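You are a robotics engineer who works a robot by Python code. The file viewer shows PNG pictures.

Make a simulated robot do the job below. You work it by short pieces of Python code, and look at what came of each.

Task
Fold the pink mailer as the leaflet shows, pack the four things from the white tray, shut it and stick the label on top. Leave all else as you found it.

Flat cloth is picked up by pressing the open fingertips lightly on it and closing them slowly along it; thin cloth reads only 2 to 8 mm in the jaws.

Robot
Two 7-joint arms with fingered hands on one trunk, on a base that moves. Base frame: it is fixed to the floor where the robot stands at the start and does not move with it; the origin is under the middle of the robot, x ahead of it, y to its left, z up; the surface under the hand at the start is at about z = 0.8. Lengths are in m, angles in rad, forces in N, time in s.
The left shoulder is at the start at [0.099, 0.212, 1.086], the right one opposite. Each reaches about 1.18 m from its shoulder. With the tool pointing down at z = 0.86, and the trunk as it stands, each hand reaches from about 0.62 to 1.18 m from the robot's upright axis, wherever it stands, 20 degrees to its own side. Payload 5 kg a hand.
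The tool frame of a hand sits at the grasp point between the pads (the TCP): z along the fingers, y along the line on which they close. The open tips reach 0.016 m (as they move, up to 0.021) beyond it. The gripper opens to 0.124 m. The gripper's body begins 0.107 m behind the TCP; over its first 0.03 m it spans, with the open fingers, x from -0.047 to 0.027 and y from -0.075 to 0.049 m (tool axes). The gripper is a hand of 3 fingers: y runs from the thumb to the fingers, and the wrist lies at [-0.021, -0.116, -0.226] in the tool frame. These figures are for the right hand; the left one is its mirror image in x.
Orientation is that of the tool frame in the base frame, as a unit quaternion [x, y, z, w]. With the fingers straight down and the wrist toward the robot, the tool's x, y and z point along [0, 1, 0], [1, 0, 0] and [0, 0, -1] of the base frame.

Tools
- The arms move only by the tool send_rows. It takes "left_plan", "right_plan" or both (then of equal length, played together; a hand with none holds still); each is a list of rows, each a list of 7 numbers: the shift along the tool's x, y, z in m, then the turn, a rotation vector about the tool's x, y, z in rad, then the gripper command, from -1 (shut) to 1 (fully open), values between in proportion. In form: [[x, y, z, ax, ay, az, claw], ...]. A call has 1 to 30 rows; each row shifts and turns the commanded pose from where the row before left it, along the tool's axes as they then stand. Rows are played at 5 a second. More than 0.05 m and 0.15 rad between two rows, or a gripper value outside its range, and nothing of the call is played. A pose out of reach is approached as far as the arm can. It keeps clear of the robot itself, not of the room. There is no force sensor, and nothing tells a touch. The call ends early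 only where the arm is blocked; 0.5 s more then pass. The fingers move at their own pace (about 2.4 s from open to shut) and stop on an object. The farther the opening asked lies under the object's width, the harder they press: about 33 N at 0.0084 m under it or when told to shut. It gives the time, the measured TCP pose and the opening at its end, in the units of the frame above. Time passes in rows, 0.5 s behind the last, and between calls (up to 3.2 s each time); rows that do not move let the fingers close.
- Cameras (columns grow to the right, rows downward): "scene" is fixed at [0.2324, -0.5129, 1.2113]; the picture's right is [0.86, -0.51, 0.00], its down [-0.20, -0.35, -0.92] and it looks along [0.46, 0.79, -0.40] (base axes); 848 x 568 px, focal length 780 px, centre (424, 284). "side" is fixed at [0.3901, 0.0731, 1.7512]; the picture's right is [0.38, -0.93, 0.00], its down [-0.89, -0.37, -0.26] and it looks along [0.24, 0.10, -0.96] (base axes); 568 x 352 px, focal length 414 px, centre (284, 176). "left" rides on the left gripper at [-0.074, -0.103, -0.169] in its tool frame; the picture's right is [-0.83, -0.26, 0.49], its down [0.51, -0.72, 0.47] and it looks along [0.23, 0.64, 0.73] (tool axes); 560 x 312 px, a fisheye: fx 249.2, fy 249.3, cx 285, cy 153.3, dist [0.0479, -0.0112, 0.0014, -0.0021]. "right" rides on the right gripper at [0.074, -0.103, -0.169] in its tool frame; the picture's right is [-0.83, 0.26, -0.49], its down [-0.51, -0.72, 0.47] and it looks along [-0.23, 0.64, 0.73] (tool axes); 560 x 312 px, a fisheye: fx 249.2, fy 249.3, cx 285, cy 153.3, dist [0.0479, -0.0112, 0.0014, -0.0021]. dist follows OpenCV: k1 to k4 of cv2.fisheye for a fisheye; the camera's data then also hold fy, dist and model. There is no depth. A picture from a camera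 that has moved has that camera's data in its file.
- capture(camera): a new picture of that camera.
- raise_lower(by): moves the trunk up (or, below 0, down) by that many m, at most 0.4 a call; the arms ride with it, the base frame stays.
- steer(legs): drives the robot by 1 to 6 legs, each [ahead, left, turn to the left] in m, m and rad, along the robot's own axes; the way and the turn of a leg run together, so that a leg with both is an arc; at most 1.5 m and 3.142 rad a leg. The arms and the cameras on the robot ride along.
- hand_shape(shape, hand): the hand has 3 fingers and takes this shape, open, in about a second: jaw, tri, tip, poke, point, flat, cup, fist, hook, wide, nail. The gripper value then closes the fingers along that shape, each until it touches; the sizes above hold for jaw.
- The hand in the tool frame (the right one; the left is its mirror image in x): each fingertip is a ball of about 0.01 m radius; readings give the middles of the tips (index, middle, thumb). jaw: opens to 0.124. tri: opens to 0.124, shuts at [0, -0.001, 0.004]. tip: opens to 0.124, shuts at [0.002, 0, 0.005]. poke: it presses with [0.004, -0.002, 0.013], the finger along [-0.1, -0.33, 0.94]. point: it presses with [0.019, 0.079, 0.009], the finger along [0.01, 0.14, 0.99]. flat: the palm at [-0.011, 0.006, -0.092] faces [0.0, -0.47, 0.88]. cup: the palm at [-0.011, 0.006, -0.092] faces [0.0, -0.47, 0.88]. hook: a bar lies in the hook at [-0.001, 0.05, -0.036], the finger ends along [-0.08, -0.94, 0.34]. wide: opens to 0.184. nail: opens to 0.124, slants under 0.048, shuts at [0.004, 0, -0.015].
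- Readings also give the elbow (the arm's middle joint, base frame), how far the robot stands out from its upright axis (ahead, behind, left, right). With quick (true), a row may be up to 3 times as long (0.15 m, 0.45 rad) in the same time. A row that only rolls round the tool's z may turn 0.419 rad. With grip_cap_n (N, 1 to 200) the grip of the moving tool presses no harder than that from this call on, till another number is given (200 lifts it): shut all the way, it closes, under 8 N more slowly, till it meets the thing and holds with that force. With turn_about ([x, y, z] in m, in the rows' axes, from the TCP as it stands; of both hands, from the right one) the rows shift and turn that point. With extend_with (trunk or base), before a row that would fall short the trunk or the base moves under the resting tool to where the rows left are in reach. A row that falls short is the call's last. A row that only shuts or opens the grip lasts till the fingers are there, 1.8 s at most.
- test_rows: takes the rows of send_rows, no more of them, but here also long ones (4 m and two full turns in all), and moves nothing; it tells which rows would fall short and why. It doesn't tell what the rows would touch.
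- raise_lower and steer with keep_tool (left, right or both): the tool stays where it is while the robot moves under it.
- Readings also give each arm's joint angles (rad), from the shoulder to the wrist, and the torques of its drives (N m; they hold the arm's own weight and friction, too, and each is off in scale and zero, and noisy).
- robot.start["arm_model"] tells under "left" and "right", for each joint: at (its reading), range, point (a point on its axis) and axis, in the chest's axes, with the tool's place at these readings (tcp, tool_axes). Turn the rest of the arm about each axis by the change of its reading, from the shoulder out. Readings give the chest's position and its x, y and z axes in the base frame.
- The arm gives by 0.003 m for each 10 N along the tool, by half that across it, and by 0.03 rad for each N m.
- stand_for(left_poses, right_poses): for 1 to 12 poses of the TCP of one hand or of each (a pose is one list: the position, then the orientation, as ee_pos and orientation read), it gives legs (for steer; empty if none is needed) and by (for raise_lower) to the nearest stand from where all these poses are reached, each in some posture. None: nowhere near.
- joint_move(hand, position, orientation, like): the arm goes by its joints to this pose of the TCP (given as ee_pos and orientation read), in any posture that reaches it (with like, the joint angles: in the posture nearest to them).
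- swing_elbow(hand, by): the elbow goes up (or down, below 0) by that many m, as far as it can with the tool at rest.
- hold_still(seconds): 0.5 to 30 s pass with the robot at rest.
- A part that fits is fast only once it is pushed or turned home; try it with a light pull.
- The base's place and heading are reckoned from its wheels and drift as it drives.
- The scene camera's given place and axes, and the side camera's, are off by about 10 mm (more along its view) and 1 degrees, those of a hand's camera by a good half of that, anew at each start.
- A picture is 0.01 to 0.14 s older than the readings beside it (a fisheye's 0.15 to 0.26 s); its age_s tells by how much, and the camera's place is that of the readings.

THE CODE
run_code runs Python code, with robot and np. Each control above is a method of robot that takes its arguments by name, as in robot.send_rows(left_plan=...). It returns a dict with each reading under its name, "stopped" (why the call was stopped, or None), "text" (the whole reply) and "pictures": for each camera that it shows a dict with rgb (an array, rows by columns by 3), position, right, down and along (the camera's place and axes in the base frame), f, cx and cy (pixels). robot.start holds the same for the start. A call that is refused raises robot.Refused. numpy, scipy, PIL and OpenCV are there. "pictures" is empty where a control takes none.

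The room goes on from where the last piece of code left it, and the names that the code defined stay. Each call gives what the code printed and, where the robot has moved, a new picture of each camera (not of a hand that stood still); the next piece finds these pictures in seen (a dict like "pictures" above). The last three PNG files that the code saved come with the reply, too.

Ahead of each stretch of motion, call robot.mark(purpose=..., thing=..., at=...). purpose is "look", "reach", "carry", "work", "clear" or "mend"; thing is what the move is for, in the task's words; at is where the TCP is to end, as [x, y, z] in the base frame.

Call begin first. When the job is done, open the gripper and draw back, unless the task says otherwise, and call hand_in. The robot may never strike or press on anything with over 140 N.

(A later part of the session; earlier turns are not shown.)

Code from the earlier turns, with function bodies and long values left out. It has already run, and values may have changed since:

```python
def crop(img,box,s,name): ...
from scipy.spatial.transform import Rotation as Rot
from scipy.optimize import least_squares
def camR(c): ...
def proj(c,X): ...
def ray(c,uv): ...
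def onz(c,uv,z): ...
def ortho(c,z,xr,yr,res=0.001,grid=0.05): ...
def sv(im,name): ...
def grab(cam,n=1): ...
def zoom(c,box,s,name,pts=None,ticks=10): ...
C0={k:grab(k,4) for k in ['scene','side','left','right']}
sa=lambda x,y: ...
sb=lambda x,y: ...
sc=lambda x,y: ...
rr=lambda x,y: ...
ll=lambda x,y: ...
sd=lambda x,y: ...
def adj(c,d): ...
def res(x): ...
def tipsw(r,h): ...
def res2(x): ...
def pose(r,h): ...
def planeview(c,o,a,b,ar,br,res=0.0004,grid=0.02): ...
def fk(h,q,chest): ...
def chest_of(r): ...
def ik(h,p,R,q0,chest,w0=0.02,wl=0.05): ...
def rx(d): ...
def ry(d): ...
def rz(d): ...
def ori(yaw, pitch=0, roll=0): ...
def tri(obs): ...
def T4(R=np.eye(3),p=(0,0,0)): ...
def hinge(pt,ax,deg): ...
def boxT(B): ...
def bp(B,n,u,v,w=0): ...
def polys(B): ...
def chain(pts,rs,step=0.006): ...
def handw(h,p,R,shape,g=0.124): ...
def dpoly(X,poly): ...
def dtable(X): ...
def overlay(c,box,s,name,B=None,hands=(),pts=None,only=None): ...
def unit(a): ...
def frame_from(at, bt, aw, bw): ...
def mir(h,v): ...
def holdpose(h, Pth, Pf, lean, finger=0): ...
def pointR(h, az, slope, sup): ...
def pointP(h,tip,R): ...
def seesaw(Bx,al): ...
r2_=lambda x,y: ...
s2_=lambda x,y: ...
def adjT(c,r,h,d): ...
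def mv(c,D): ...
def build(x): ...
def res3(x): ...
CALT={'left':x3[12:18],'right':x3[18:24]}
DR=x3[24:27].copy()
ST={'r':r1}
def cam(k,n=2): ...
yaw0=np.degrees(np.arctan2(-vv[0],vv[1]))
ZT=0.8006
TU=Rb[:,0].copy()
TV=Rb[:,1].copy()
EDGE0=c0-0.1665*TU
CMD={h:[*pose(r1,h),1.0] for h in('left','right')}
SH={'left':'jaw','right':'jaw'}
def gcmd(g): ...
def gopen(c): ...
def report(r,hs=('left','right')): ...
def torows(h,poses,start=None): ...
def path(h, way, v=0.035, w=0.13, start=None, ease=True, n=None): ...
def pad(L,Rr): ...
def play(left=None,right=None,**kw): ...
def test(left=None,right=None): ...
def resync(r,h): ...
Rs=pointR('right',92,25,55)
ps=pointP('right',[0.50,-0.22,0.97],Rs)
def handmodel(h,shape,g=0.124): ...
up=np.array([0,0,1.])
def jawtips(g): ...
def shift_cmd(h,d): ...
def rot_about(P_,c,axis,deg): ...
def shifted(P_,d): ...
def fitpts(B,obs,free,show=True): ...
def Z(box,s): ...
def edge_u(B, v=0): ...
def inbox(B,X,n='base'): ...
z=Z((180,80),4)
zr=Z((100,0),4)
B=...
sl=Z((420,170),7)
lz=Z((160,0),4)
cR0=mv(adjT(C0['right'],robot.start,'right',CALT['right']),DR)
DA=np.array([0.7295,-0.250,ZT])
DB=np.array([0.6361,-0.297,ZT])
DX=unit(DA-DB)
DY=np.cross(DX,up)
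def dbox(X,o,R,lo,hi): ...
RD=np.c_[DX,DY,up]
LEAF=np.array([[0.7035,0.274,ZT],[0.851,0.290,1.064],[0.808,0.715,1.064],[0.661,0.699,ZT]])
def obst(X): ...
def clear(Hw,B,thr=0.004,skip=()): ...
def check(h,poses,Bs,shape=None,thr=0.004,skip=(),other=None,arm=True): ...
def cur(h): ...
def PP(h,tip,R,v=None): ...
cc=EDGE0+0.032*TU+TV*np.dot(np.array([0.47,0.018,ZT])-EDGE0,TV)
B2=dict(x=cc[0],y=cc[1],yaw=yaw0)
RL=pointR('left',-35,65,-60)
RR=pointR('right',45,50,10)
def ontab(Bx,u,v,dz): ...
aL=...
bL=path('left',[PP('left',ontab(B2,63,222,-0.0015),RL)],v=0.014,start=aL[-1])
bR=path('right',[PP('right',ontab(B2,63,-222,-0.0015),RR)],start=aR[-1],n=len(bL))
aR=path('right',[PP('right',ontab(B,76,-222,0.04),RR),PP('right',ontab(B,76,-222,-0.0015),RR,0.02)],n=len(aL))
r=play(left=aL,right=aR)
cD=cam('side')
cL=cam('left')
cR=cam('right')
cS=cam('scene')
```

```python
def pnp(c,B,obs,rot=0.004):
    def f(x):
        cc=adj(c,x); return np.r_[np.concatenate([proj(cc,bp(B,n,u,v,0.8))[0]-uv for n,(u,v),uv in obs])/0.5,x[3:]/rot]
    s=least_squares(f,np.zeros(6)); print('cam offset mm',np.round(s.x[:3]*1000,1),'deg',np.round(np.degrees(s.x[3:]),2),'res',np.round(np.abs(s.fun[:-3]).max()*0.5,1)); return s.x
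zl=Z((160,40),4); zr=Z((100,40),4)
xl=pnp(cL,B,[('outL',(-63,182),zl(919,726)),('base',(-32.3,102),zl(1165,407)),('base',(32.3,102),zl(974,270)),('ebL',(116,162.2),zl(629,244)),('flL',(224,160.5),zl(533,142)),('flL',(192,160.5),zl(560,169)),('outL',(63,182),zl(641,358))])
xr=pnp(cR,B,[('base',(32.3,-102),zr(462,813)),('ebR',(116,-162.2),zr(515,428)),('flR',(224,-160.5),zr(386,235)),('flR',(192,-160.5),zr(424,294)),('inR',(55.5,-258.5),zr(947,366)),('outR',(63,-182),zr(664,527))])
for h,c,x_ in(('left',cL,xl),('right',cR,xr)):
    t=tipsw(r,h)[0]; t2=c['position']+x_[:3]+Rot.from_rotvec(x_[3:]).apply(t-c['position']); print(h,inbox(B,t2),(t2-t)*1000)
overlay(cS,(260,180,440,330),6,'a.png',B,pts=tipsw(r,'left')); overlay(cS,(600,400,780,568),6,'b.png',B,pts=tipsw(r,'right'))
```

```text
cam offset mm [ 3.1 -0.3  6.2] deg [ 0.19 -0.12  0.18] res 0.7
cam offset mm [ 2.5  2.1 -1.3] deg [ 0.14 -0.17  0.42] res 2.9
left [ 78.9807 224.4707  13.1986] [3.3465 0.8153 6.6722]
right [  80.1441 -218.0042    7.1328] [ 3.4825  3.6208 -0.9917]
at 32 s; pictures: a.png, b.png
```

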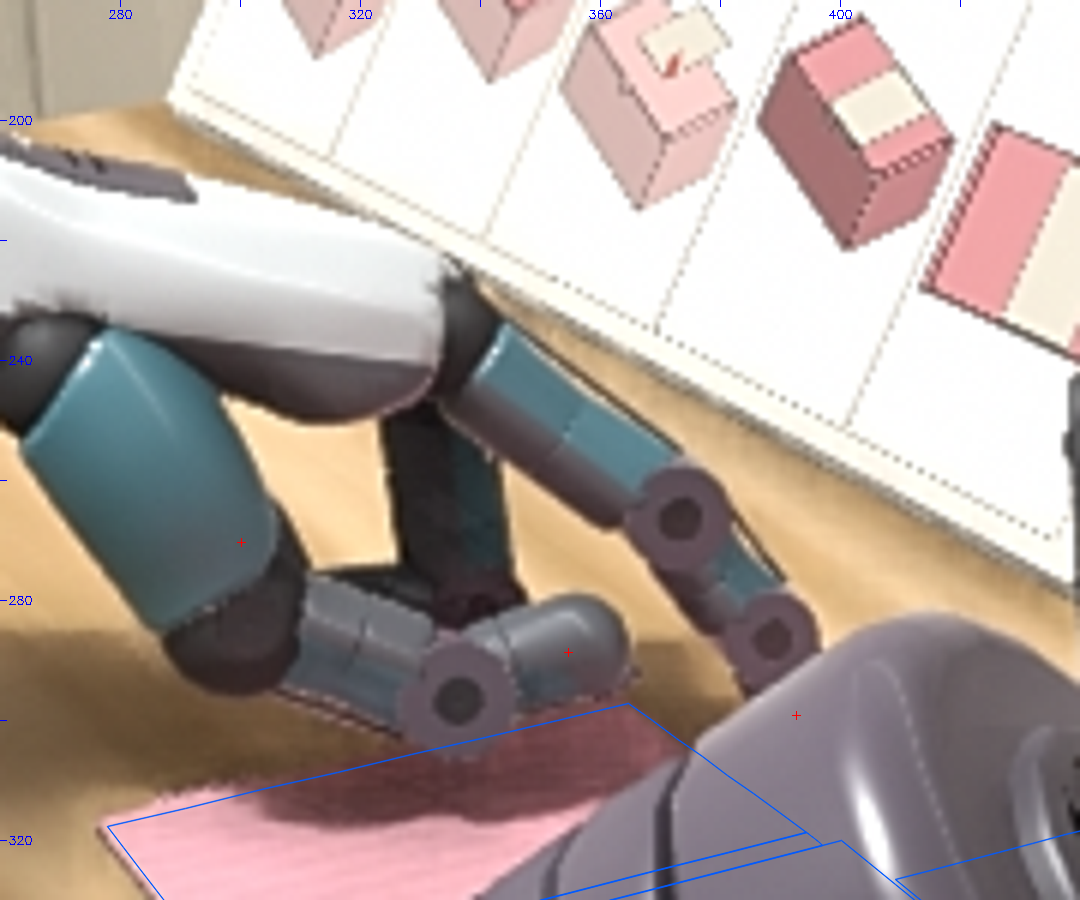

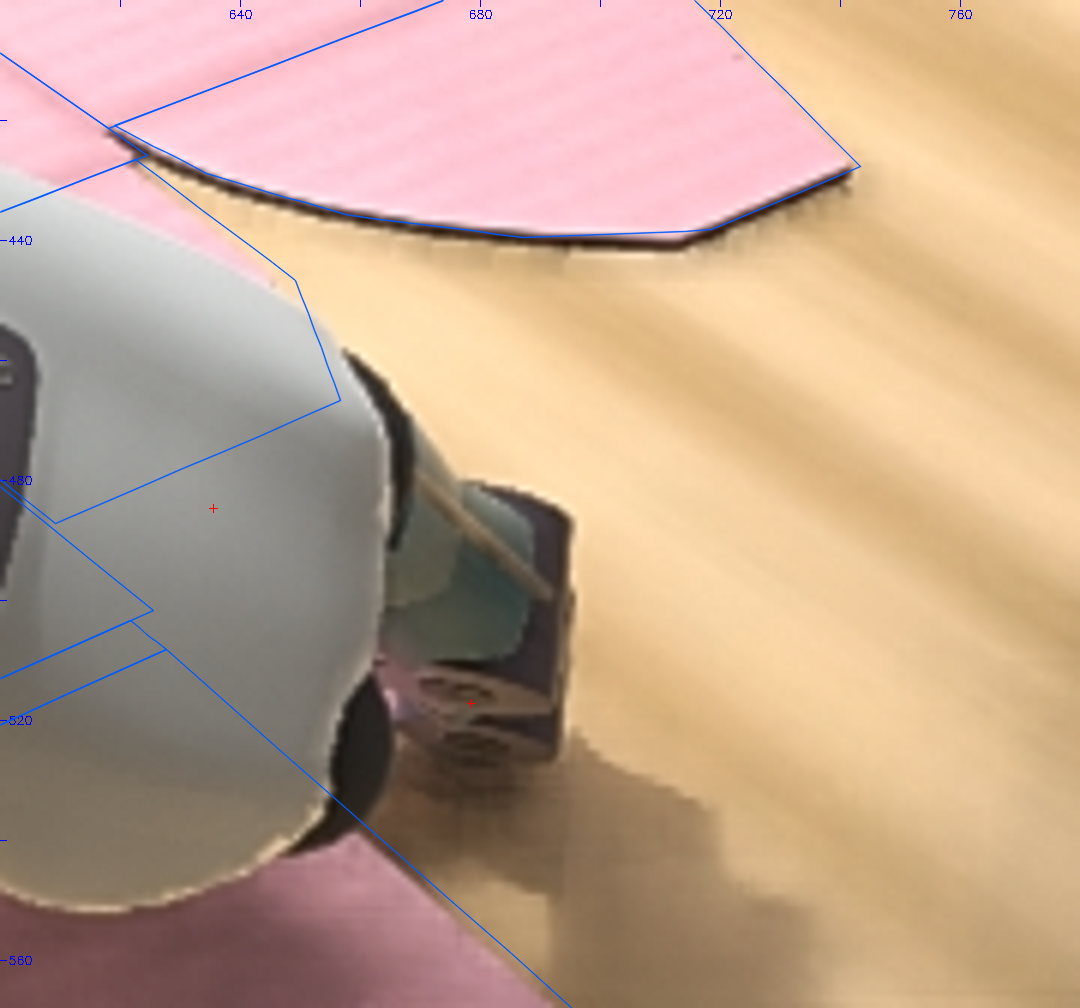

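```python
def force(h,ra,rb):
    q=rb[h+'_joint angles']; p,R,pts,ax=fk(h,q,chest_of(rb)); t=tipsw(rb,h)[0]
    J=np.cross(ax,t-pts); d=np.array(rb[h+'_joint torques'])-np.array(ra[h+'_joint torques']); W=1/np.array([1.5,1.5,1.2,1.0,0.2,0.2,0.15])
    return np.round(-np.linalg.lstsq(J*W[:,None],d*W,rcond=None)[0],1)
ra=r
r=play(left=[shifted(CMD['left'],-up*0.0035)],right=[shifted(CMD['right'],-up*0.0015)])
print(force('left',ra,r),force('right',ra,r),r['left_fingertips'][0],r['right_fingertips'][0],tipsw(r,'left')[0],tipsw(r,'right')[0])
```

```text
left p [0.5455 0.2616 0.7839] err mm [1.  1.1 0.4] deg [-0.2 -0.3 -0.2] w 0.0001 q [ 1.18  0.82 -0.45  1.91  0.74 -1.09  0.59] tq [26.91, 18.78, 18.06, 8.87, -0.23, 1.4, -0.01]
right p [ 0.5536 -0.1599  0.8146] err mm [-1.3 -0.8  1.9] deg [-0.1 -0.4  0.2] w 0.0 q [ 1.84  0.92 -1.32  1.98  0.69 -1.23  2.26] tq [48.76, 6.83, 18.55, 4.44, -0.58, 0.31, 0.03]
t 32.6 stopped None chest [-0.1941, -0.0007, 1.0996]
[0.1 0.3 1.5] [0.5 0.5 1.1] [-0.0201, 0.0778, -0.0004] [0.0188, 0.0775, -0.0003] [0.6183 0.2366 0.8071] [ 0.6172 -0.2078  0.8103]
at 33 s; pictures: scene, left, side
```

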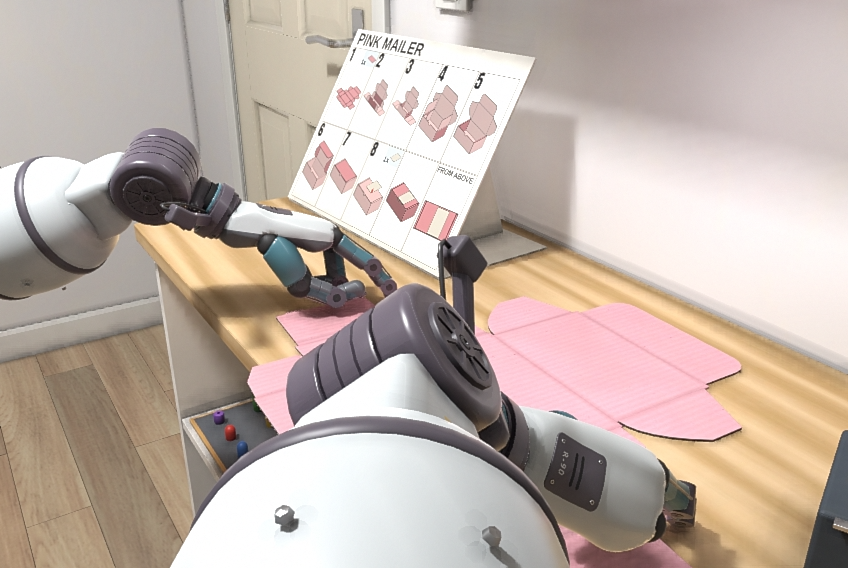

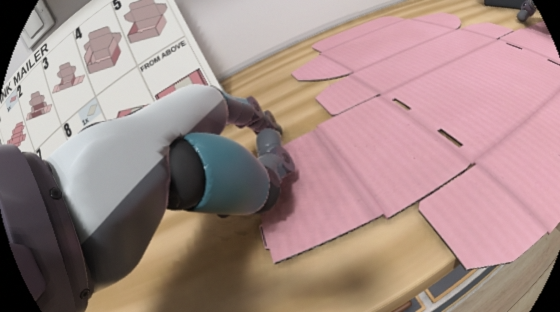

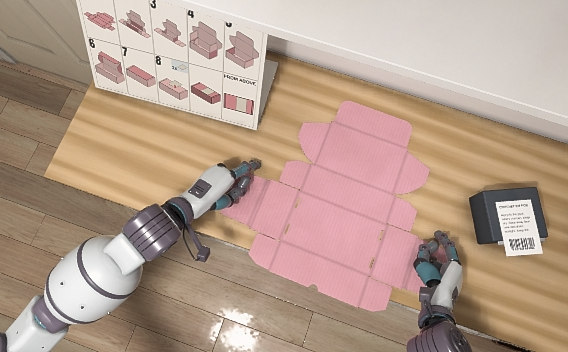

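```python
sL=shifted(CMD['left'],-up*0.0007); sR=shifted(CMD['right'],-up*0.0007)
eL=PP('left',ontab(B2,62,222,-0.0055),RL); eR=PP('right',ontab(B2,62,-222,-0.0037),RR)
bL=path('left',[eL],v=0.014,start=sL); bR=path('right',[eR],start=sR,n=len(bL))
robot.mark(purpose='work',thing='pink mailer',at=eL[0].tolist())
r=play(left=bL,right=bR); print(r['left_fingertips'][0],r['right_fingertips'][0],inbox(B2,tipsw(r,'left')[0]),inbox(B2,tipsw(r,'right')[0]))
cD=cam('side'); cL=cam('left'); cR=cam('right'); cS=cam('scene')
overlay(cD,(180,80,480,352),4,'a.png',B2)
```

```text
left p [0.4498 0.2658 0.7845] err mm [-0.7 -0.4  1.5] deg [-0.1 -0.6  0. ] w 0.119 q [ 0.97  0.96 -0.35  2.15  0.73 -1.08  0.71] tq [18.87, 23.28, 15.93, 7.4, -0.03, 0.51, -0.1]
right p [ 0.4783 -0.153   0.8145] err mm [-1.2 -0.1  2.5] deg [-0.3 -0.7  0.1] w 0.0 q [ 1.81  0.99 -1.34  2.17  0.63 -1.31  2.37] tq [40.83, 7.82, 16.11, 4.29, -0.26, 0.22, 0.01]
t 34.6 stopped None chest [-0.1943, -0.0008, 1.1]
[-0.0196, 0.077, -0.0004] [0.019, 0.0766, -0.0002] [ 60.4225 221.0357   6.1044] [  60.5458 -221.1471    9.2803]
at 35 s; pictures: scene, right, left, side, a.png
```

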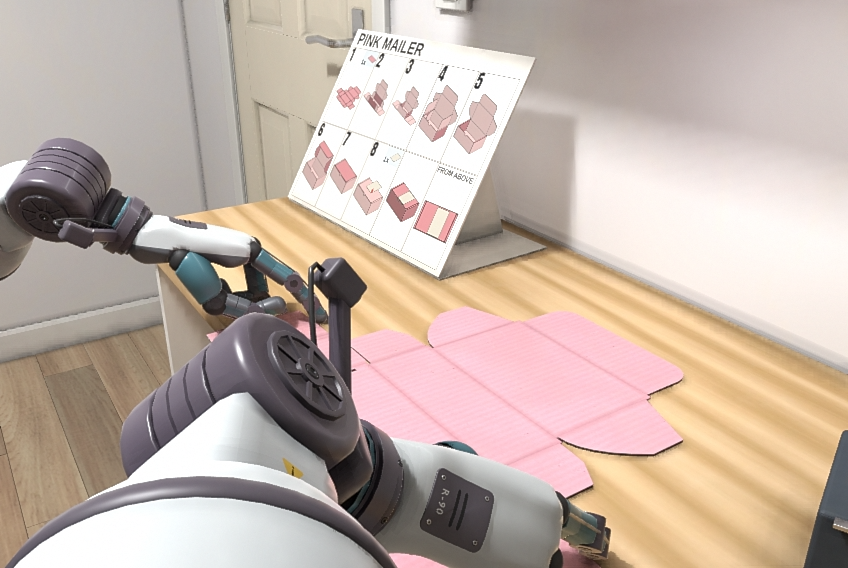

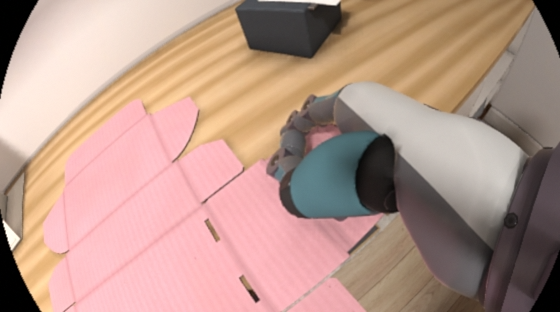

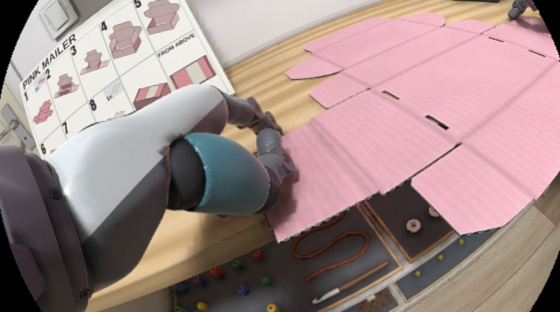

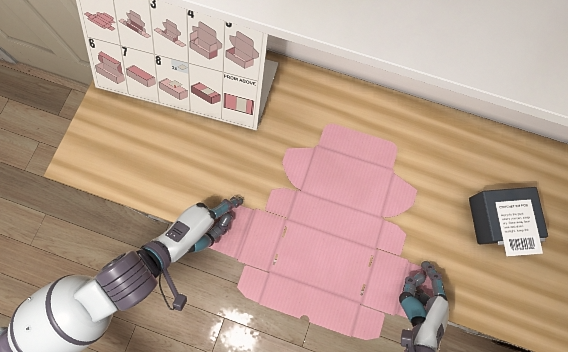

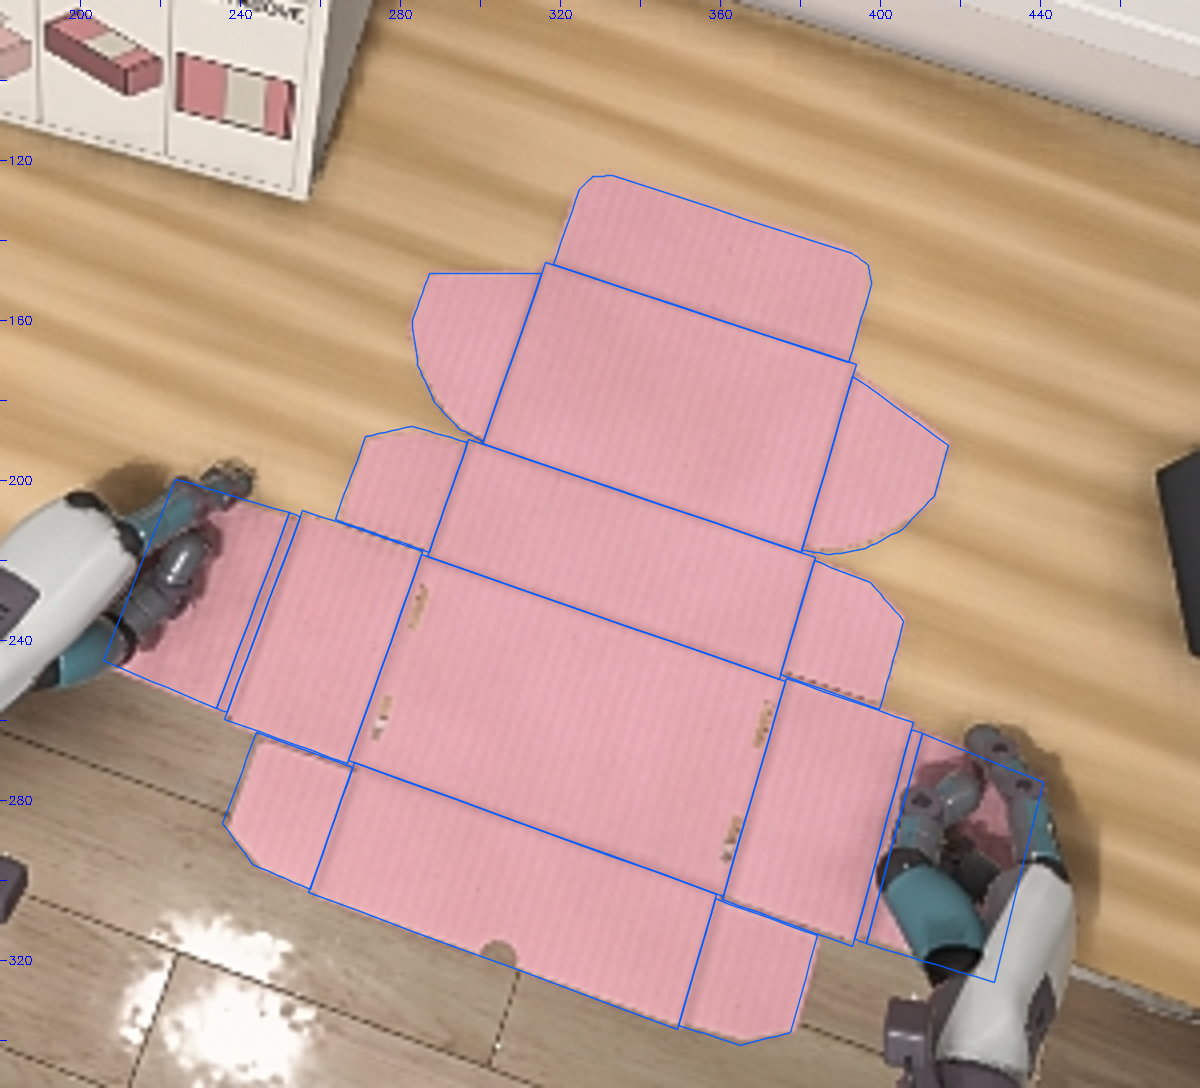

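```python
B=dict(B2)
RL2=pointR('left',-35,62,-70)
Bs,E,Rr=seesaw(B,16); Bs2=dict(Bs,back=-20)
for a in(120,130,140): print(a,clear(handw('left',*PP('left',bp(B,'base',-3,10,11.2),RL2)[:2],'point'),dict(B,back=a),0.004))
print(clear(handw('left',*PP('left',bp(B,'base',-3,10,11.2),RL2)[:2],'point'),B,0.015))
for az,sl,sup in((92,25,55),(92,22,70),(85,25,70),(80,28,60)):
    R=pointR('right',az,sl,sup); print(az,sl,sup)
    Ps=[PP('right',ontab(B,112,v,0.002),R) for v in(-182,-150,-120,-92)]
    check('right',Ps,Bs2,thr=0.008)
```

```text
120 {'index/table': 1.7, 'index/base': -0.3}
130 {'index/table': 1.7, 'index/base': -0.3}
140 {'index/table': 1.7, 'index/base': -0.3, 'index/lid': -5.7, 'middle/lid': -4.2, 'palm/lid': -8.4, 'palm/flL': 0.3}
{'index/table': 1.7, 'index/base': -0.3, 'middle/front': 15.0}
92 25 55
right 4 {'index/table': (1.7, 0), 'index/ebR': (-11.6, 2), 'index/back': (-8.0, 3)}
   q range [ 1.62  0.79 -0.95  1.68  1.53 -1.17  1.66] [ 1.65  0.9  -0.89  1.72  1.65 -1.14  1.82]
92 22 70
right 4 {'index/table': (1.7, 0), 'index/ebR': (-12.3, 2), 'index/back': (-7.4, 3)}
   q range [ 1.66  0.73 -0.92  1.58  1.62 -1.32  1.85] [ 1.68  0.83 -0.87  1.63  1.71 -1.27  2.  ]
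85 25 70
right 4 {'index/table': (1.7, 0), 'index/ebR': (-11.4, 2), 'index/back': (-8.4, 3)}
   q range [ 1.69  0.75 -0.99  1.66  1.52 -1.25  2.04] [ 1.72  0.86 -0.94  1.7   1.62 -1.23  2.19]
80 28 60
right 4 {'index/table': (1.7, 0), 'index/ebR': (-10.8, 2), 'index/back': (-9.4, 3)}
   q range [ 1.71  0.79 -1.06  1.77  1.36 -1.13  2.08] [ 1.74  0.91 -1.02  1.8   1.48 -1.12  2.24]
at 35 s; pictures: none, as the robot has not moved
```

```python
RR2=pointR('right',92,24,55)
L=path('left',[shifted(CMD['left'],up*0.03+TU*0.005),PP('left',bp(B,'base',-53,15,35),RL2),PP('left',bp(B,'base',-53,15,11.2),RL2,0.015)])
Rr_=path('right',[shifted(CMD['right'],up*0.025+TU*0.01),PP('right',ontab(B,112,-185,0.022),RR2),PP('right',ontab(B,112,-182,0.002),RR2,0.015)],n=len(L))
S_=[PP('left',bp(seesaw(B,a)[0],'base',-53,15,10.7),RL2) for a in(4,9,14,17)]
check('left',L,B); check('right',Rr_,B); test(left=L+S_,right=Rr_+[Rr_[-1]]*4)
robot.mark(purpose='reach',thing='back wall of the pink mailer',at=S_[-1][0].tolist())
r=play(left=L+S_,right=Rr_)
cD=cam('side'); cL=cam('left'); cR=cam('right'); cS=cam('scene')
Bs=seesaw(B,17)[0]
overlay(cR,(0,20,400,312),3,'a.png',Bs); overlay(cS,(200,200,848,568),2,'b.png',Bs)
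```

```text
left 10 {'index/base': (-0.3, 9), 'index/front': (2.4, 9)}
   q range [ 1.02  0.7  -0.63  2.15  0.37 -1.36  0.71] [ 1.08  0.96 -0.35  2.43  0.76 -1.12  0.83]
right 10 {'index/table': (1.7, 9)}
   q range [ 1.73  0.95 -1.32  1.67  0.68 -1.32  1.64] [ 1.84  1.02 -1.07  2.16  1.76 -1.04  2.35]
every row is in reach
left fingertips at the last pose, as now bent (base frame): [[0.415, 0.03, 0.805], [0.327, 0.097, 0.837], [0.369, 0.043, 0.824]]
right fingertips at the last pose, as now bent (base frame): [[0.591, -0.158, 0.814], [0.524, -0.218, 0.885], [0.575, -0.18, 0.857]]
left p [0.3499 0.0648 0.7793] err mm [ 0.8 -1.2  1. ] deg [-0.3 -0.4  0.1] w 0.0001 q [ 1.02  0.71 -0.63  2.42  0.34 -1.3   0.83] tq [17.74, 12.63, 12.67, 8.49, -0.31, 0.75, -0.07]
right p [ 0.5304 -0.1501  0.865 ] err mm [-0.7 -0.5  0.5] deg [-0.1 -0.1 -0. ] w 0.0 q [ 1.78  0.96 -1.14  1.68  1.78 -1.03  1.63] tq [53.88, 10.54, 21.57, 4.11, 0.39, 0.9, -0.18]
t 38.0 stopped None chest [-0.1937, -0.0009, 1.0998]
at 38 s; pictures: scene, right, left, side, a.png, b.png
```

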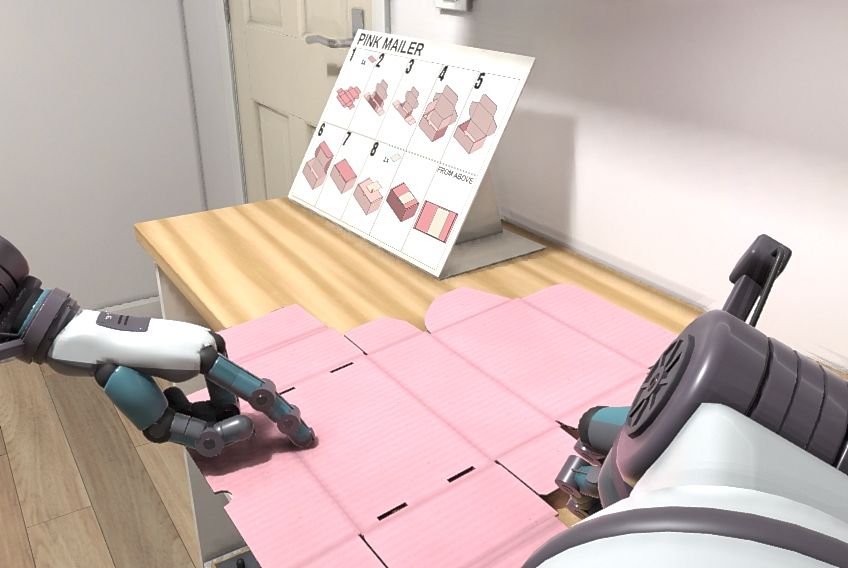

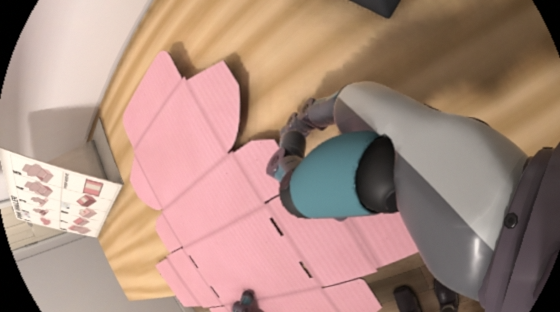

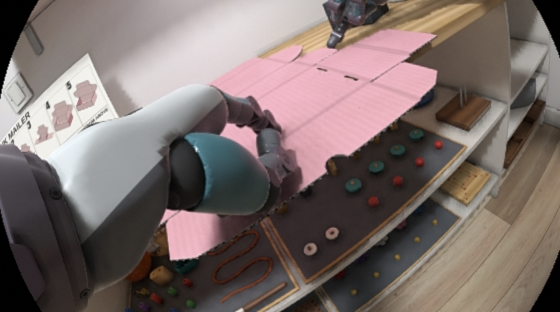

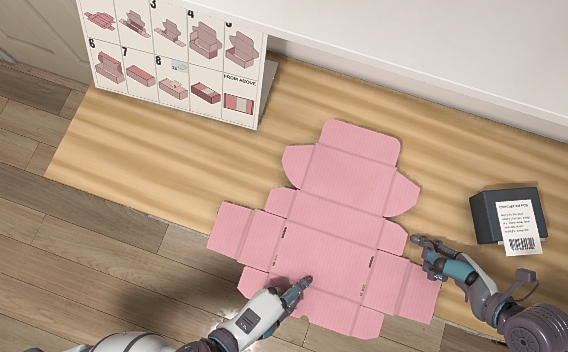

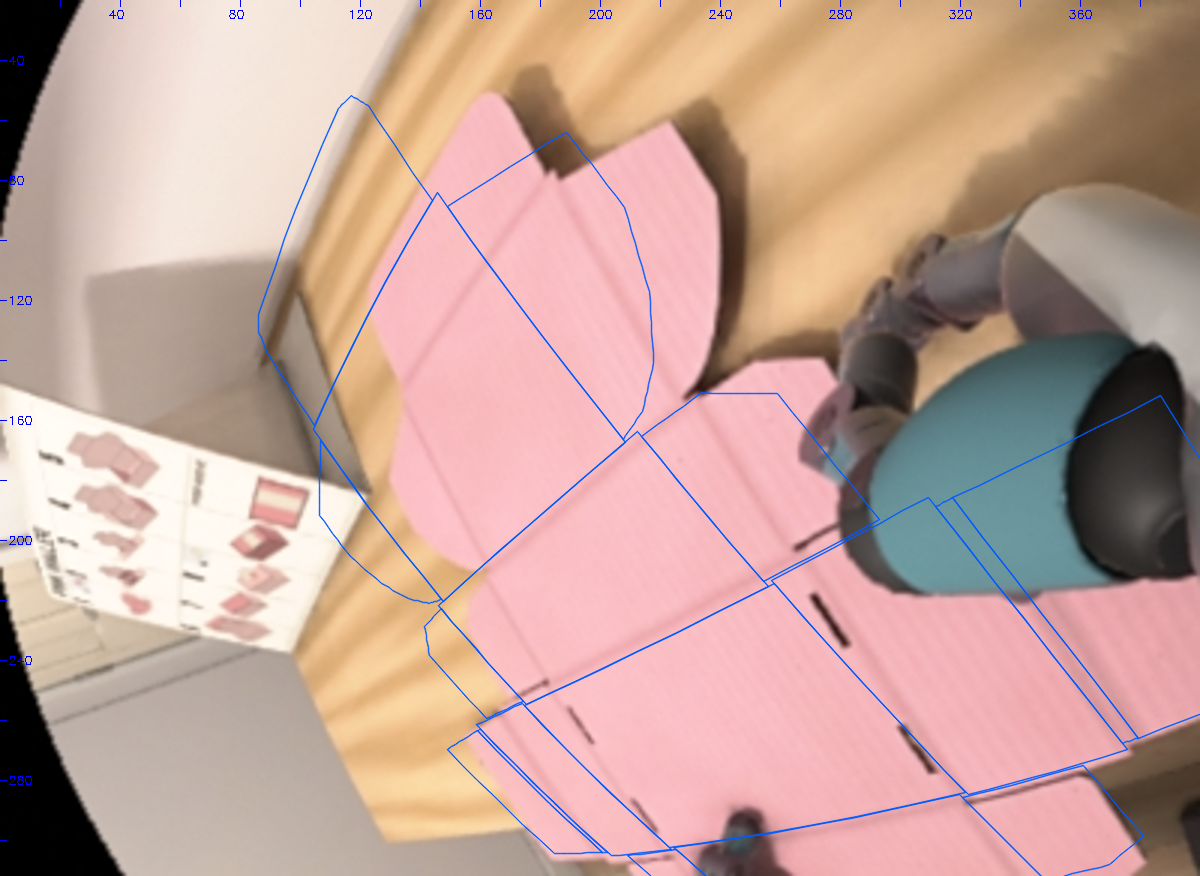

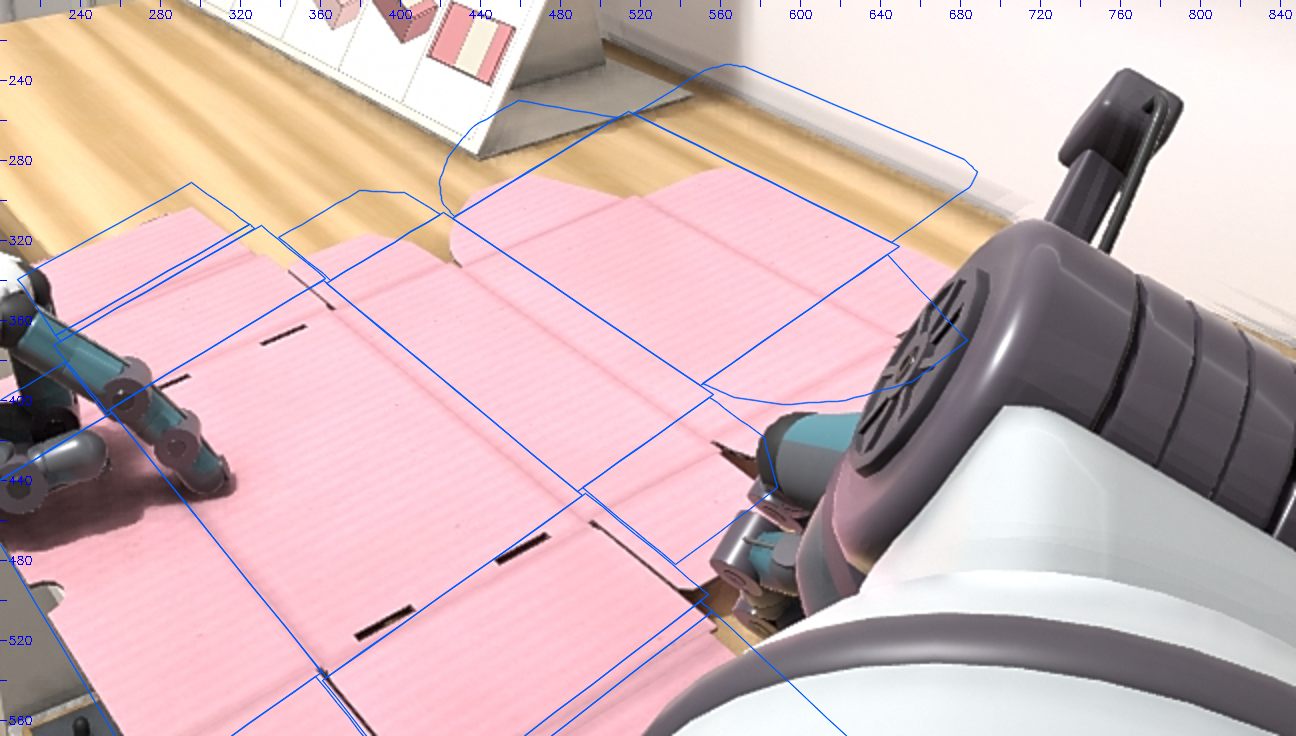

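```python
zs=Z((200,200),2); zr=Z((0,20),3)
obs=[(cS,'base',(32.3,-102),zs(523,549)),(cS,'base',(-32.3,-102),zs(385,623)),(cS,'base',(32.3,102),zs(283,335)),(cS,'inL',(55.5,258.5),zs(192,207)),(cS,'flL',(224,160.5),zs(524,174)),(cS,'lid',(253.5,96.7),zs(634,195)),(cS,'lid',(136,96.7),zs(461,266)),
(cR,'base',(32.3,-102),zr(829,620)),(cR,'base',(-32.3,-102),zr(917,749)),(cR,'flR',(224,-160.5),zr(669,121)),(cR,'lid',(253.5,-96.7),zr(553,169)),(cR,'lid',(136,-96.7),zr(686,398))]
Bs=fitpts(Bs,obs,['x','y','z','yaw','ry','back','lid'])
print(bp(Bs,'ebR',112,-162)-ZT,inbox(Bs,tipsw(r,'left')[0]),tipsw(r,'right')[0])
```

```text
{'x': 0.4695, 'y': 0.0137, 'z': 0.8073, 'yaw': 3.3, 'ry': -6.1, 'back': -2.1, 'lid': 1.3} res [1.3 1.1 0.5 0.3 2.2 2.8 2.6 2.  1.9 2.5 3.9 3.8]
[-0.2106 -0.9423  0.0167] [-51.1788  18.1664   6.1846] [ 0.5903 -0.1598  0.8128]
at 38 s; pictures: none, as the robot has not moved
```

```python
ra=r
r=play(left=path('left',[shifted(CMD['left'],-up*0.0035)],n=2))
cR=cam('right'); cS=cam('scene'); Bs=seesaw(B,13)[0]; Bs['back']=-2
overlay(cR,(0,20,400,312),3,'a.png',Bs); overlay(cS,(200,200,848,568),2,'b.png',Bs)
```

```text
left p [0.3497 0.065  0.7763] err mm [ 0.6 -1.   1.5] deg [-0.3 -0.4  0.1] w 0.0001 q [ 1.01  0.71 -0.63  2.42  0.34 -1.3   0.83] tq [16.91, 11.47, 11.98, 8.72, -0.27, 0.55, -0.05]
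t 39.0 stopped None chest [-0.1938, -0.0008, 1.0998]
at 39 s; pictures: scene, side, a.png, b.png
```

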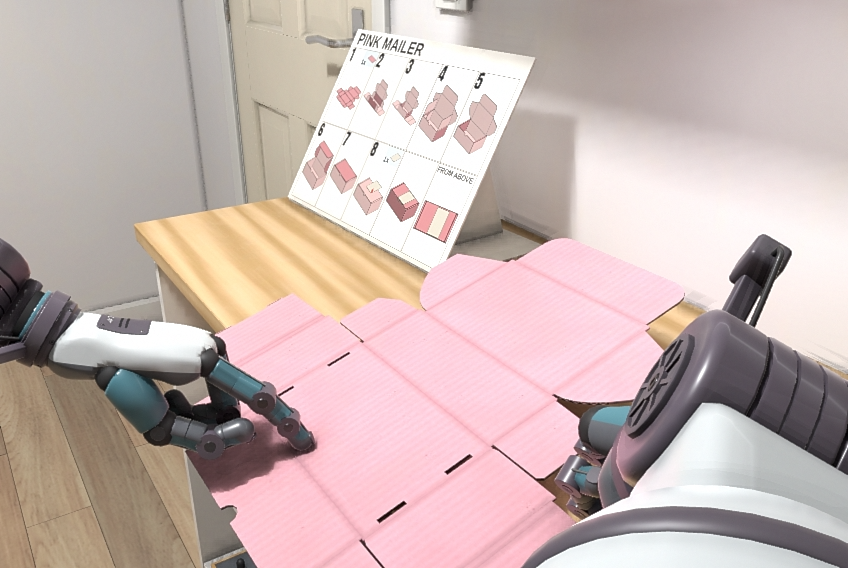

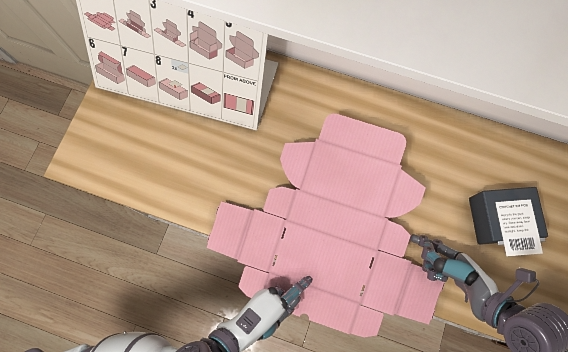

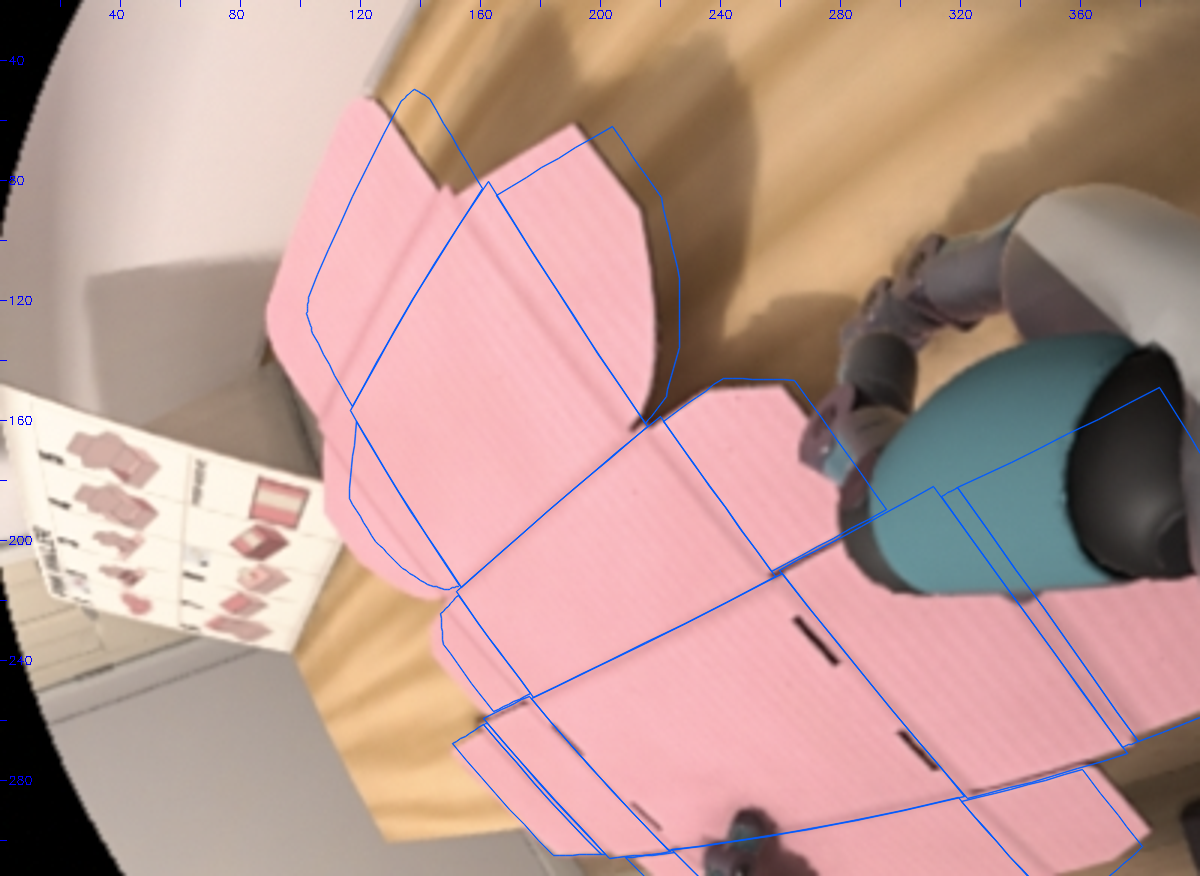

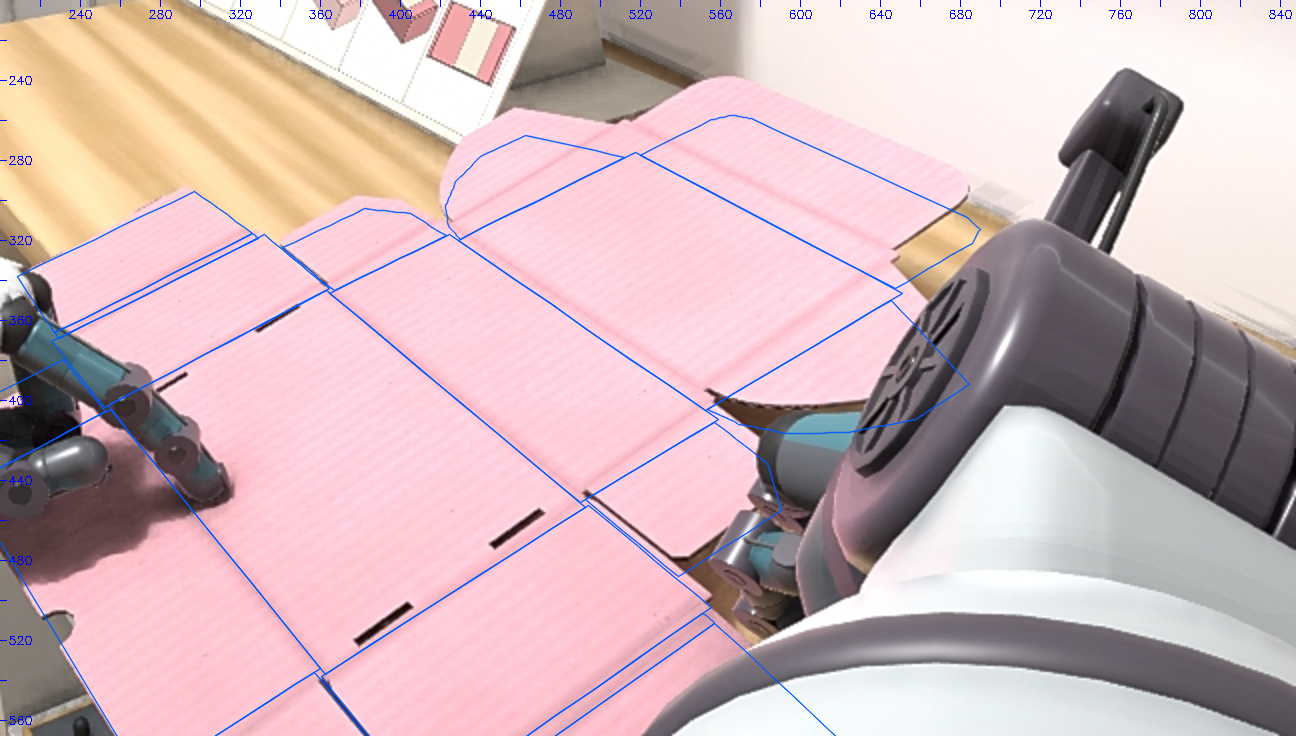

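```python
Bs=seesaw(B,15.5)[0]
RR3=pointR('right',92,13,55)
ins=path('right',[PP('right',ontab(B,110,-150,0.002),RR3),PP('right',ontab(B,110,-90,0.002),RR3)],v=0.022)
check('right',ins,Bs,thr=0.006)
def backarc(th,rho=52,v=-90):
    f=np.clip((th-20)/55,0,1); R=pointR('right',92+8*f,13+9*f,55-45*f)
    return PP('right',bp(dict(B,back=th),'back',61.3+rho,v,-11.2),R)
Lh=handw('left',*PP('left',bp(B,'base',-3,5,11.2),RL2)[:2],'point')
for th in(25,40,55,70,85,100,115,130): check('right',[backarc(th)],dict(B,back=th),thr=0.006,other=Lh,arm=False)
```

```text
right 6 {'index/table': (1.5, 0), 'middle/inR': (0.7, 3), 'palm/inR': (-3.5, 5), 'middle/outR': (-2.6, 4), 'middle/topR': (0.8, 3), 'thumb/ebR': (3.4, 3), 'index/ebR': (-12.1, 5), 'middle/ebR': (-4.1, 5), 'palm/outR': (-2.4, 5), 'palm/topR': (-3.3, 5)}
   q range [ 1.68  0.88 -1.12  1.66  1.82 -0.99  1.55] [ 1.75  0.96 -1.08  1.7   1.91 -0.88  1.66]
right 1 {'index/table': (2.3, 0), 'index/back': (-5.5, 0), 'index/ebR': (-12.1, 0)}
right 1 {'index/back': (-5.2, 0), 'index/ebR': (-12.9, 0)}
right 1 {'index/back': (-4.1, 0), 'index/ebR': (-12.7, 0)}
right 1 {'index/back': (-2.4, 0), 'index/ebR': (-8.8, 0), 'index/flR': (5.8, 0)}
right 1 {'index/back': (-0.6, 0), 'index/ebR': (-3.2, 0)}
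right 1 {'index/back': (-0.3, 0), 'index/ebR': (0.9, 0), 'thumb/ebR': (5.9, 0), 'thumb/flR': (3.1, 0)}
right 1 {'index/back': (-0.3, 0), 'index/ebR': (2.0, 0), 'thumb/ebR': (5.2, 0), 'thumb/flR': (-5.4, 0)}
right 1 {'index/back': (-0.3, 0), 'index/ebR': (2.9, 0), 'thumb/flR': (-11.6, 0)}
at 39 s; pictures: none, as the robot has not moved
```

```python
import itertools
def minclear(Hw,Bx,ignore=()):
    c=clear(Hw,Bx,0.03); c={k:v for k,v in c.items() if k not in ignore}; k=min(c,key=c.get) if c else None; return (c[k],k) if c else (30,None)
out=[]
for az,sl,sup in itertools.product((80,92,104),(4,10,16),(60,75,90)):
    R=pointR('right',az,sl,sup); Hw=handw('right',*PP('right',ontab(B,112,-90,0.002),R)[:2],'point')
    m=minclear(Hw,Bs,('index/table','index/ebR','index/back')); I=Hw['index']; qq=inbox(Bs,I[:,:3]); top=(qq[:,2]+I[:,3]*1000)[qq[:,1]>-163].max()
    out.append((m[0],m[1],az,sl,sup,round(top,1)))
for o in sorted(out,reverse=True)[:14]: print(o)
for th in(60,90,115,130):
    out=[]
    for az,sl,sup in itertools.product((92,100,108),(10,20),(-40,-20,0,20,45)):
        R=pointR('right',az,sl,sup); Bx=dict(B,back=th); Hw=handw('right',*PP('right',bp(Bx,'back',113,-90,-11.2),R)[:2],'point')
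        m=minclear(Hw,Bx,('index/ebR','index/back')); out.append((m[0],m[1],az,sl,sup,clear(Hw,Bx,0.03).get('index/ebR')))
    print(th,sorted(out,reverse=True)[:6])
```

```text
(6.1, 'thumb/ebR', 80, 16, 75, np.float64(23.6))
(4.8, 'thumb/ebR', 92, 16, 75, np.float64(16.2))
(3.8, 'thumb/ebR', 80, 16, 90, np.float64(24.3))
(3.3, 'thumb/ebR', 104, 16, 75, np.float64(12.3))
(2.6, 'middle/outR', 80, 10, 75, np.float64(13.0))
(2.3, 'thumb/ebR', 92, 16, 90, np.float64(16.8))
(2.3, 'middle/outR', 80, 16, 60, np.float64(22.0))
(2.0, 'thumb/ebR', 92, 10, 75, np.float64(9.1))
(1.7, 'middle/ebR', 92, 16, 60, np.float64(14.8))
(1.2, 'thumb/ebR', 80, 10, 90, np.float64(13.7))
(0.9, 'thumb/ebR', 104, 16, 90, np.float64(12.9))
(0.3, 'thumb/ebR', 104, 10, 75, np.float64(5.1))
(0.1, 'middle/ebR', 104, 16, 60, np.float64(10.9))
(-0.5, 'thumb/ebR', 92, 10, 90, np.float64(9.7))
60 [(10.7, 'index/lid', 92, 10, 45, -12.0), (10.5, 'middle/ebR', 92, 10, 20, -12.5), (9.9, 'thumb/ebR', 100, 10, 45, -9.0), (7.1, 'index/flR', 92, 20, 20, -12.7), (6.2, 'index/flR', 100, 20, 20, -11.6), (6.1, 'thumb/ebR', 108, 10, 45, -1.2)]
90 [(11.0, 'middle/ebR', 92, 10, 0, -11.1), (9.8, 'thumb/ebR', 92, 10, 20, -11.5), (6.9, 'index/flR', 92, 20, 0, -9.0), (6.0, 'index/flR', 92, 20, 20, -8.6), (5.5, 'thumb/flR', 100, 20, 20, -1.8), (5.0, 'thumb/ebR', 100, 10, 20, -3.0)]
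115 [(6.5, 'middle/ebR', 92, 20, -20, -1.2), (6.4, 'thumb/ebR', 92, 10, 0, -6.9), (2.7, 'thumb/flR', 92, 20, 0, -1.2), (1.2, 'thumb/ebR', 100, 10, 0, 0.5), (0.4, 'middle/ebR', 100, 20, -20, 1.8), (-0.5, 'thumb/flR', 100, 20, 0, 1.8)]
130 [(2.5, 'thumb/flR', 92, 20, -20, 1.3), (-1.2, 'middle/flR', 108, 10, 45, 3.0), (-2.0, 'thumb/flR', 92, 10, 0, -3.8), (-2.0, 'thumb/ebR', 100, 20, -20, 2.5), (-3.0, 'thumb/flR', 100, 10, 0, 1.2), (-5.2, 'thumb/flR', 108, 20, 0, 3.8)]
at 39 s; pictures: none, as the robot has not moved
```

```python
for al in(15.5,18):
  Bs=seesaw(B,al)[0]; out=[]
  for u,az,sl,sup in itertools.product((120,126),(92,100),(8,12,16),(55,65,75)):
    R=pointR('right',az,sl,sup); Hw=handw('right',*PP('right',ontab(B,u,-90,0.0015),R)[:2],'point')
    m=minclear(Hw,Bs,('index/table',)); out.append((m[0],m[1],u,az,sl,sup))
  print(al,sorted(out,reverse=True)[:6])
for th in(45,60,75,90,105,115,130):
    out=[]
    for az,sl,sup in itertools.product((88,94,100),(6,12,18),(-30,-15,0,15,30,50)):
        R=pointR('right',az,sl,sup); Bx=dict(B,back=th); Hw=handw('right',*PP('right',bp(Bx,'back',118,-90,-11.2),R)[:2],'point')
        m=minclear(Hw,Bx,('index/ebR','index/back')); out.append((m[0],m[1],az,sl,sup,clear(Hw,Bx,0.03).get('index/ebR')))
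    print(th,sorted(out,reverse=True)[:4])
```

```text
15.5 [(-2.2, 'thumb/ebR', 126, 100, 12, 75), (-2.4, 'index/ebR', 126, 100, 16, 75), (-2.6, 'index/ebR', 126, 100, 16, 65), (-2.9, 'thumb/ebR', 120, 100, 8, 75), (-3.3, 'thumb/ebR', 126, 92, 8, 75), (-3.3, 'index/ebR', 120, 100, 12, 75)]
18 [(-5.3, 'thumb/ebR', 120, 100, 16, 65), (-5.8, 'thumb/ebR', 120, 100, 16, 75), (-6.0, 'thumb/ebR', 126, 92, 16, 65), (-6.5, 'thumb/ebR', 126, 92, 16, 75), (-6.5, 'thumb/ebR', 120, 92, 12, 75), (-6.6, 'middle/ebR', 120, 92, 12, 65)]
45 [(7.7, 'index/lid', 88, 6, 50, -12.4), (7.4, 'palm/inR', 88, 6, 30, -12.7), (7.4, 'index/lid', 94, 6, 50, -12.1), (7.1, 'index/lid', 100, 6, 50, -8.7)]
60 [(7.7, 'middle/ebR', 88, 6, 15, -12.3), (7.5, 'index/lid', 94, 6, 30, -12.4), (7.5, 'index/lid', 88, 6, 30, -13.0), (7.3, 'index/lid', 100, 6, 50, -6.0)]
75 [(7.7, 'index/lid', 94, 6, 15, -10.7), (7.5, 'thumb/ebR', 100, 6, 30, -4.5), (7.4, 'index/lid', 94, 6, 30, -10.9), (7.3, 'index/lid', 88, 6, 15, -12.1)]
90 [(7.7, 'index/lid', 94, 6, 15, -9.3), (7.3, 'index/lid', 100, 12, 15, -1.8), (7.2, 'index/lid', 88, 6, 0, -12.8), (6.9, 'index/lid', 88, 6, 15, -12.4)]
105 [(7.8, 'index/lid', 94, 6, 0, -7.8), (7.1, 'index/lid', 94, 12, 0, -4.7), (7.0, 'index/lid', 88, 6, 0, -11.9), (6.7, 'index/lid', 88, 6, 15, -11.8)]
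115 [(7.0, 'index/lid', 94, 18, -15, 0.2), (6.9, 'index/lid', 88, 6, 0, -10.7), (6.2, 'thumb/flR', 94, 6, 0, -6.7), (5.7, 'index/flR', 88, 12, 0, -7.3)]
130 [(2.2, 'thumb/flR', 88, 18, -15, -0.1), (1.3, 'thumb/flR', 88, 6, 0, -8.3), (-0.1, 'palm/inR', 88, 12, -15, -4.5), (-0.5, 'thumb/flR', 94, 18, -15, 1.3)]
at 39 s; pictures: none, as the robot has not moved
```

```python
Bs=seesaw(B,15.5)[0]
RR3=pointR('right',99,12,70)
ins=path('right',[PP('right',ontab(B,121,-160,0.002),RR3),PP('right',ontab(B,122,-93,0.002),RR3)],v=0.02)
check('right',ins,Bs,thr=0.003); test(right=ins)
robot.mark(purpose='reach',thing='back wall of the pink mailer',at=ins[-1][0].tolist())
r=play(right=ins)
cR=cam('right'); cS=cam('scene')
overlay(cR,(0,20,400,312),3,'a.png',Bs); overlay(cS,(200,200,848,568),2,'b.png',Bs)
```

```text
right 7 {'index/table': (0.9, 1), 'thumb/ebR': (-0.4, 5), 'index/ebR': (-2.3, 6), 'middle/ebR': (1.0, 6)}
   q range [ 1.77  0.77 -1.13  1.43  1.84 -1.22  1.58] [ 1.78  0.94 -1.09  1.62  2.04 -1.07  1.68]
every row is in reach
right fingertips at the last pose, as now bent (base frame): [[0.597, -0.069, 0.812], [0.553, -0.145, 0.888], [0.594, -0.099, 0.855]]
right p [ 0.5535 -0.076   0.88  ] err mm [ 0.4 -2.7  0.8] deg [-0.4 -0.3 -0.2] w 0.0 q [ 1.79  0.78 -1.12  1.48  1.99 -1.16  1.67] tq [59.14, 5.76, 18.97, 7.57, 0.92, 0.74, -0.2]
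t 41.0 stopped None chest [-0.1943, -0.0009, 1.0988]
at 41 s; pictures: scene, right, side, a.png, b.png
```

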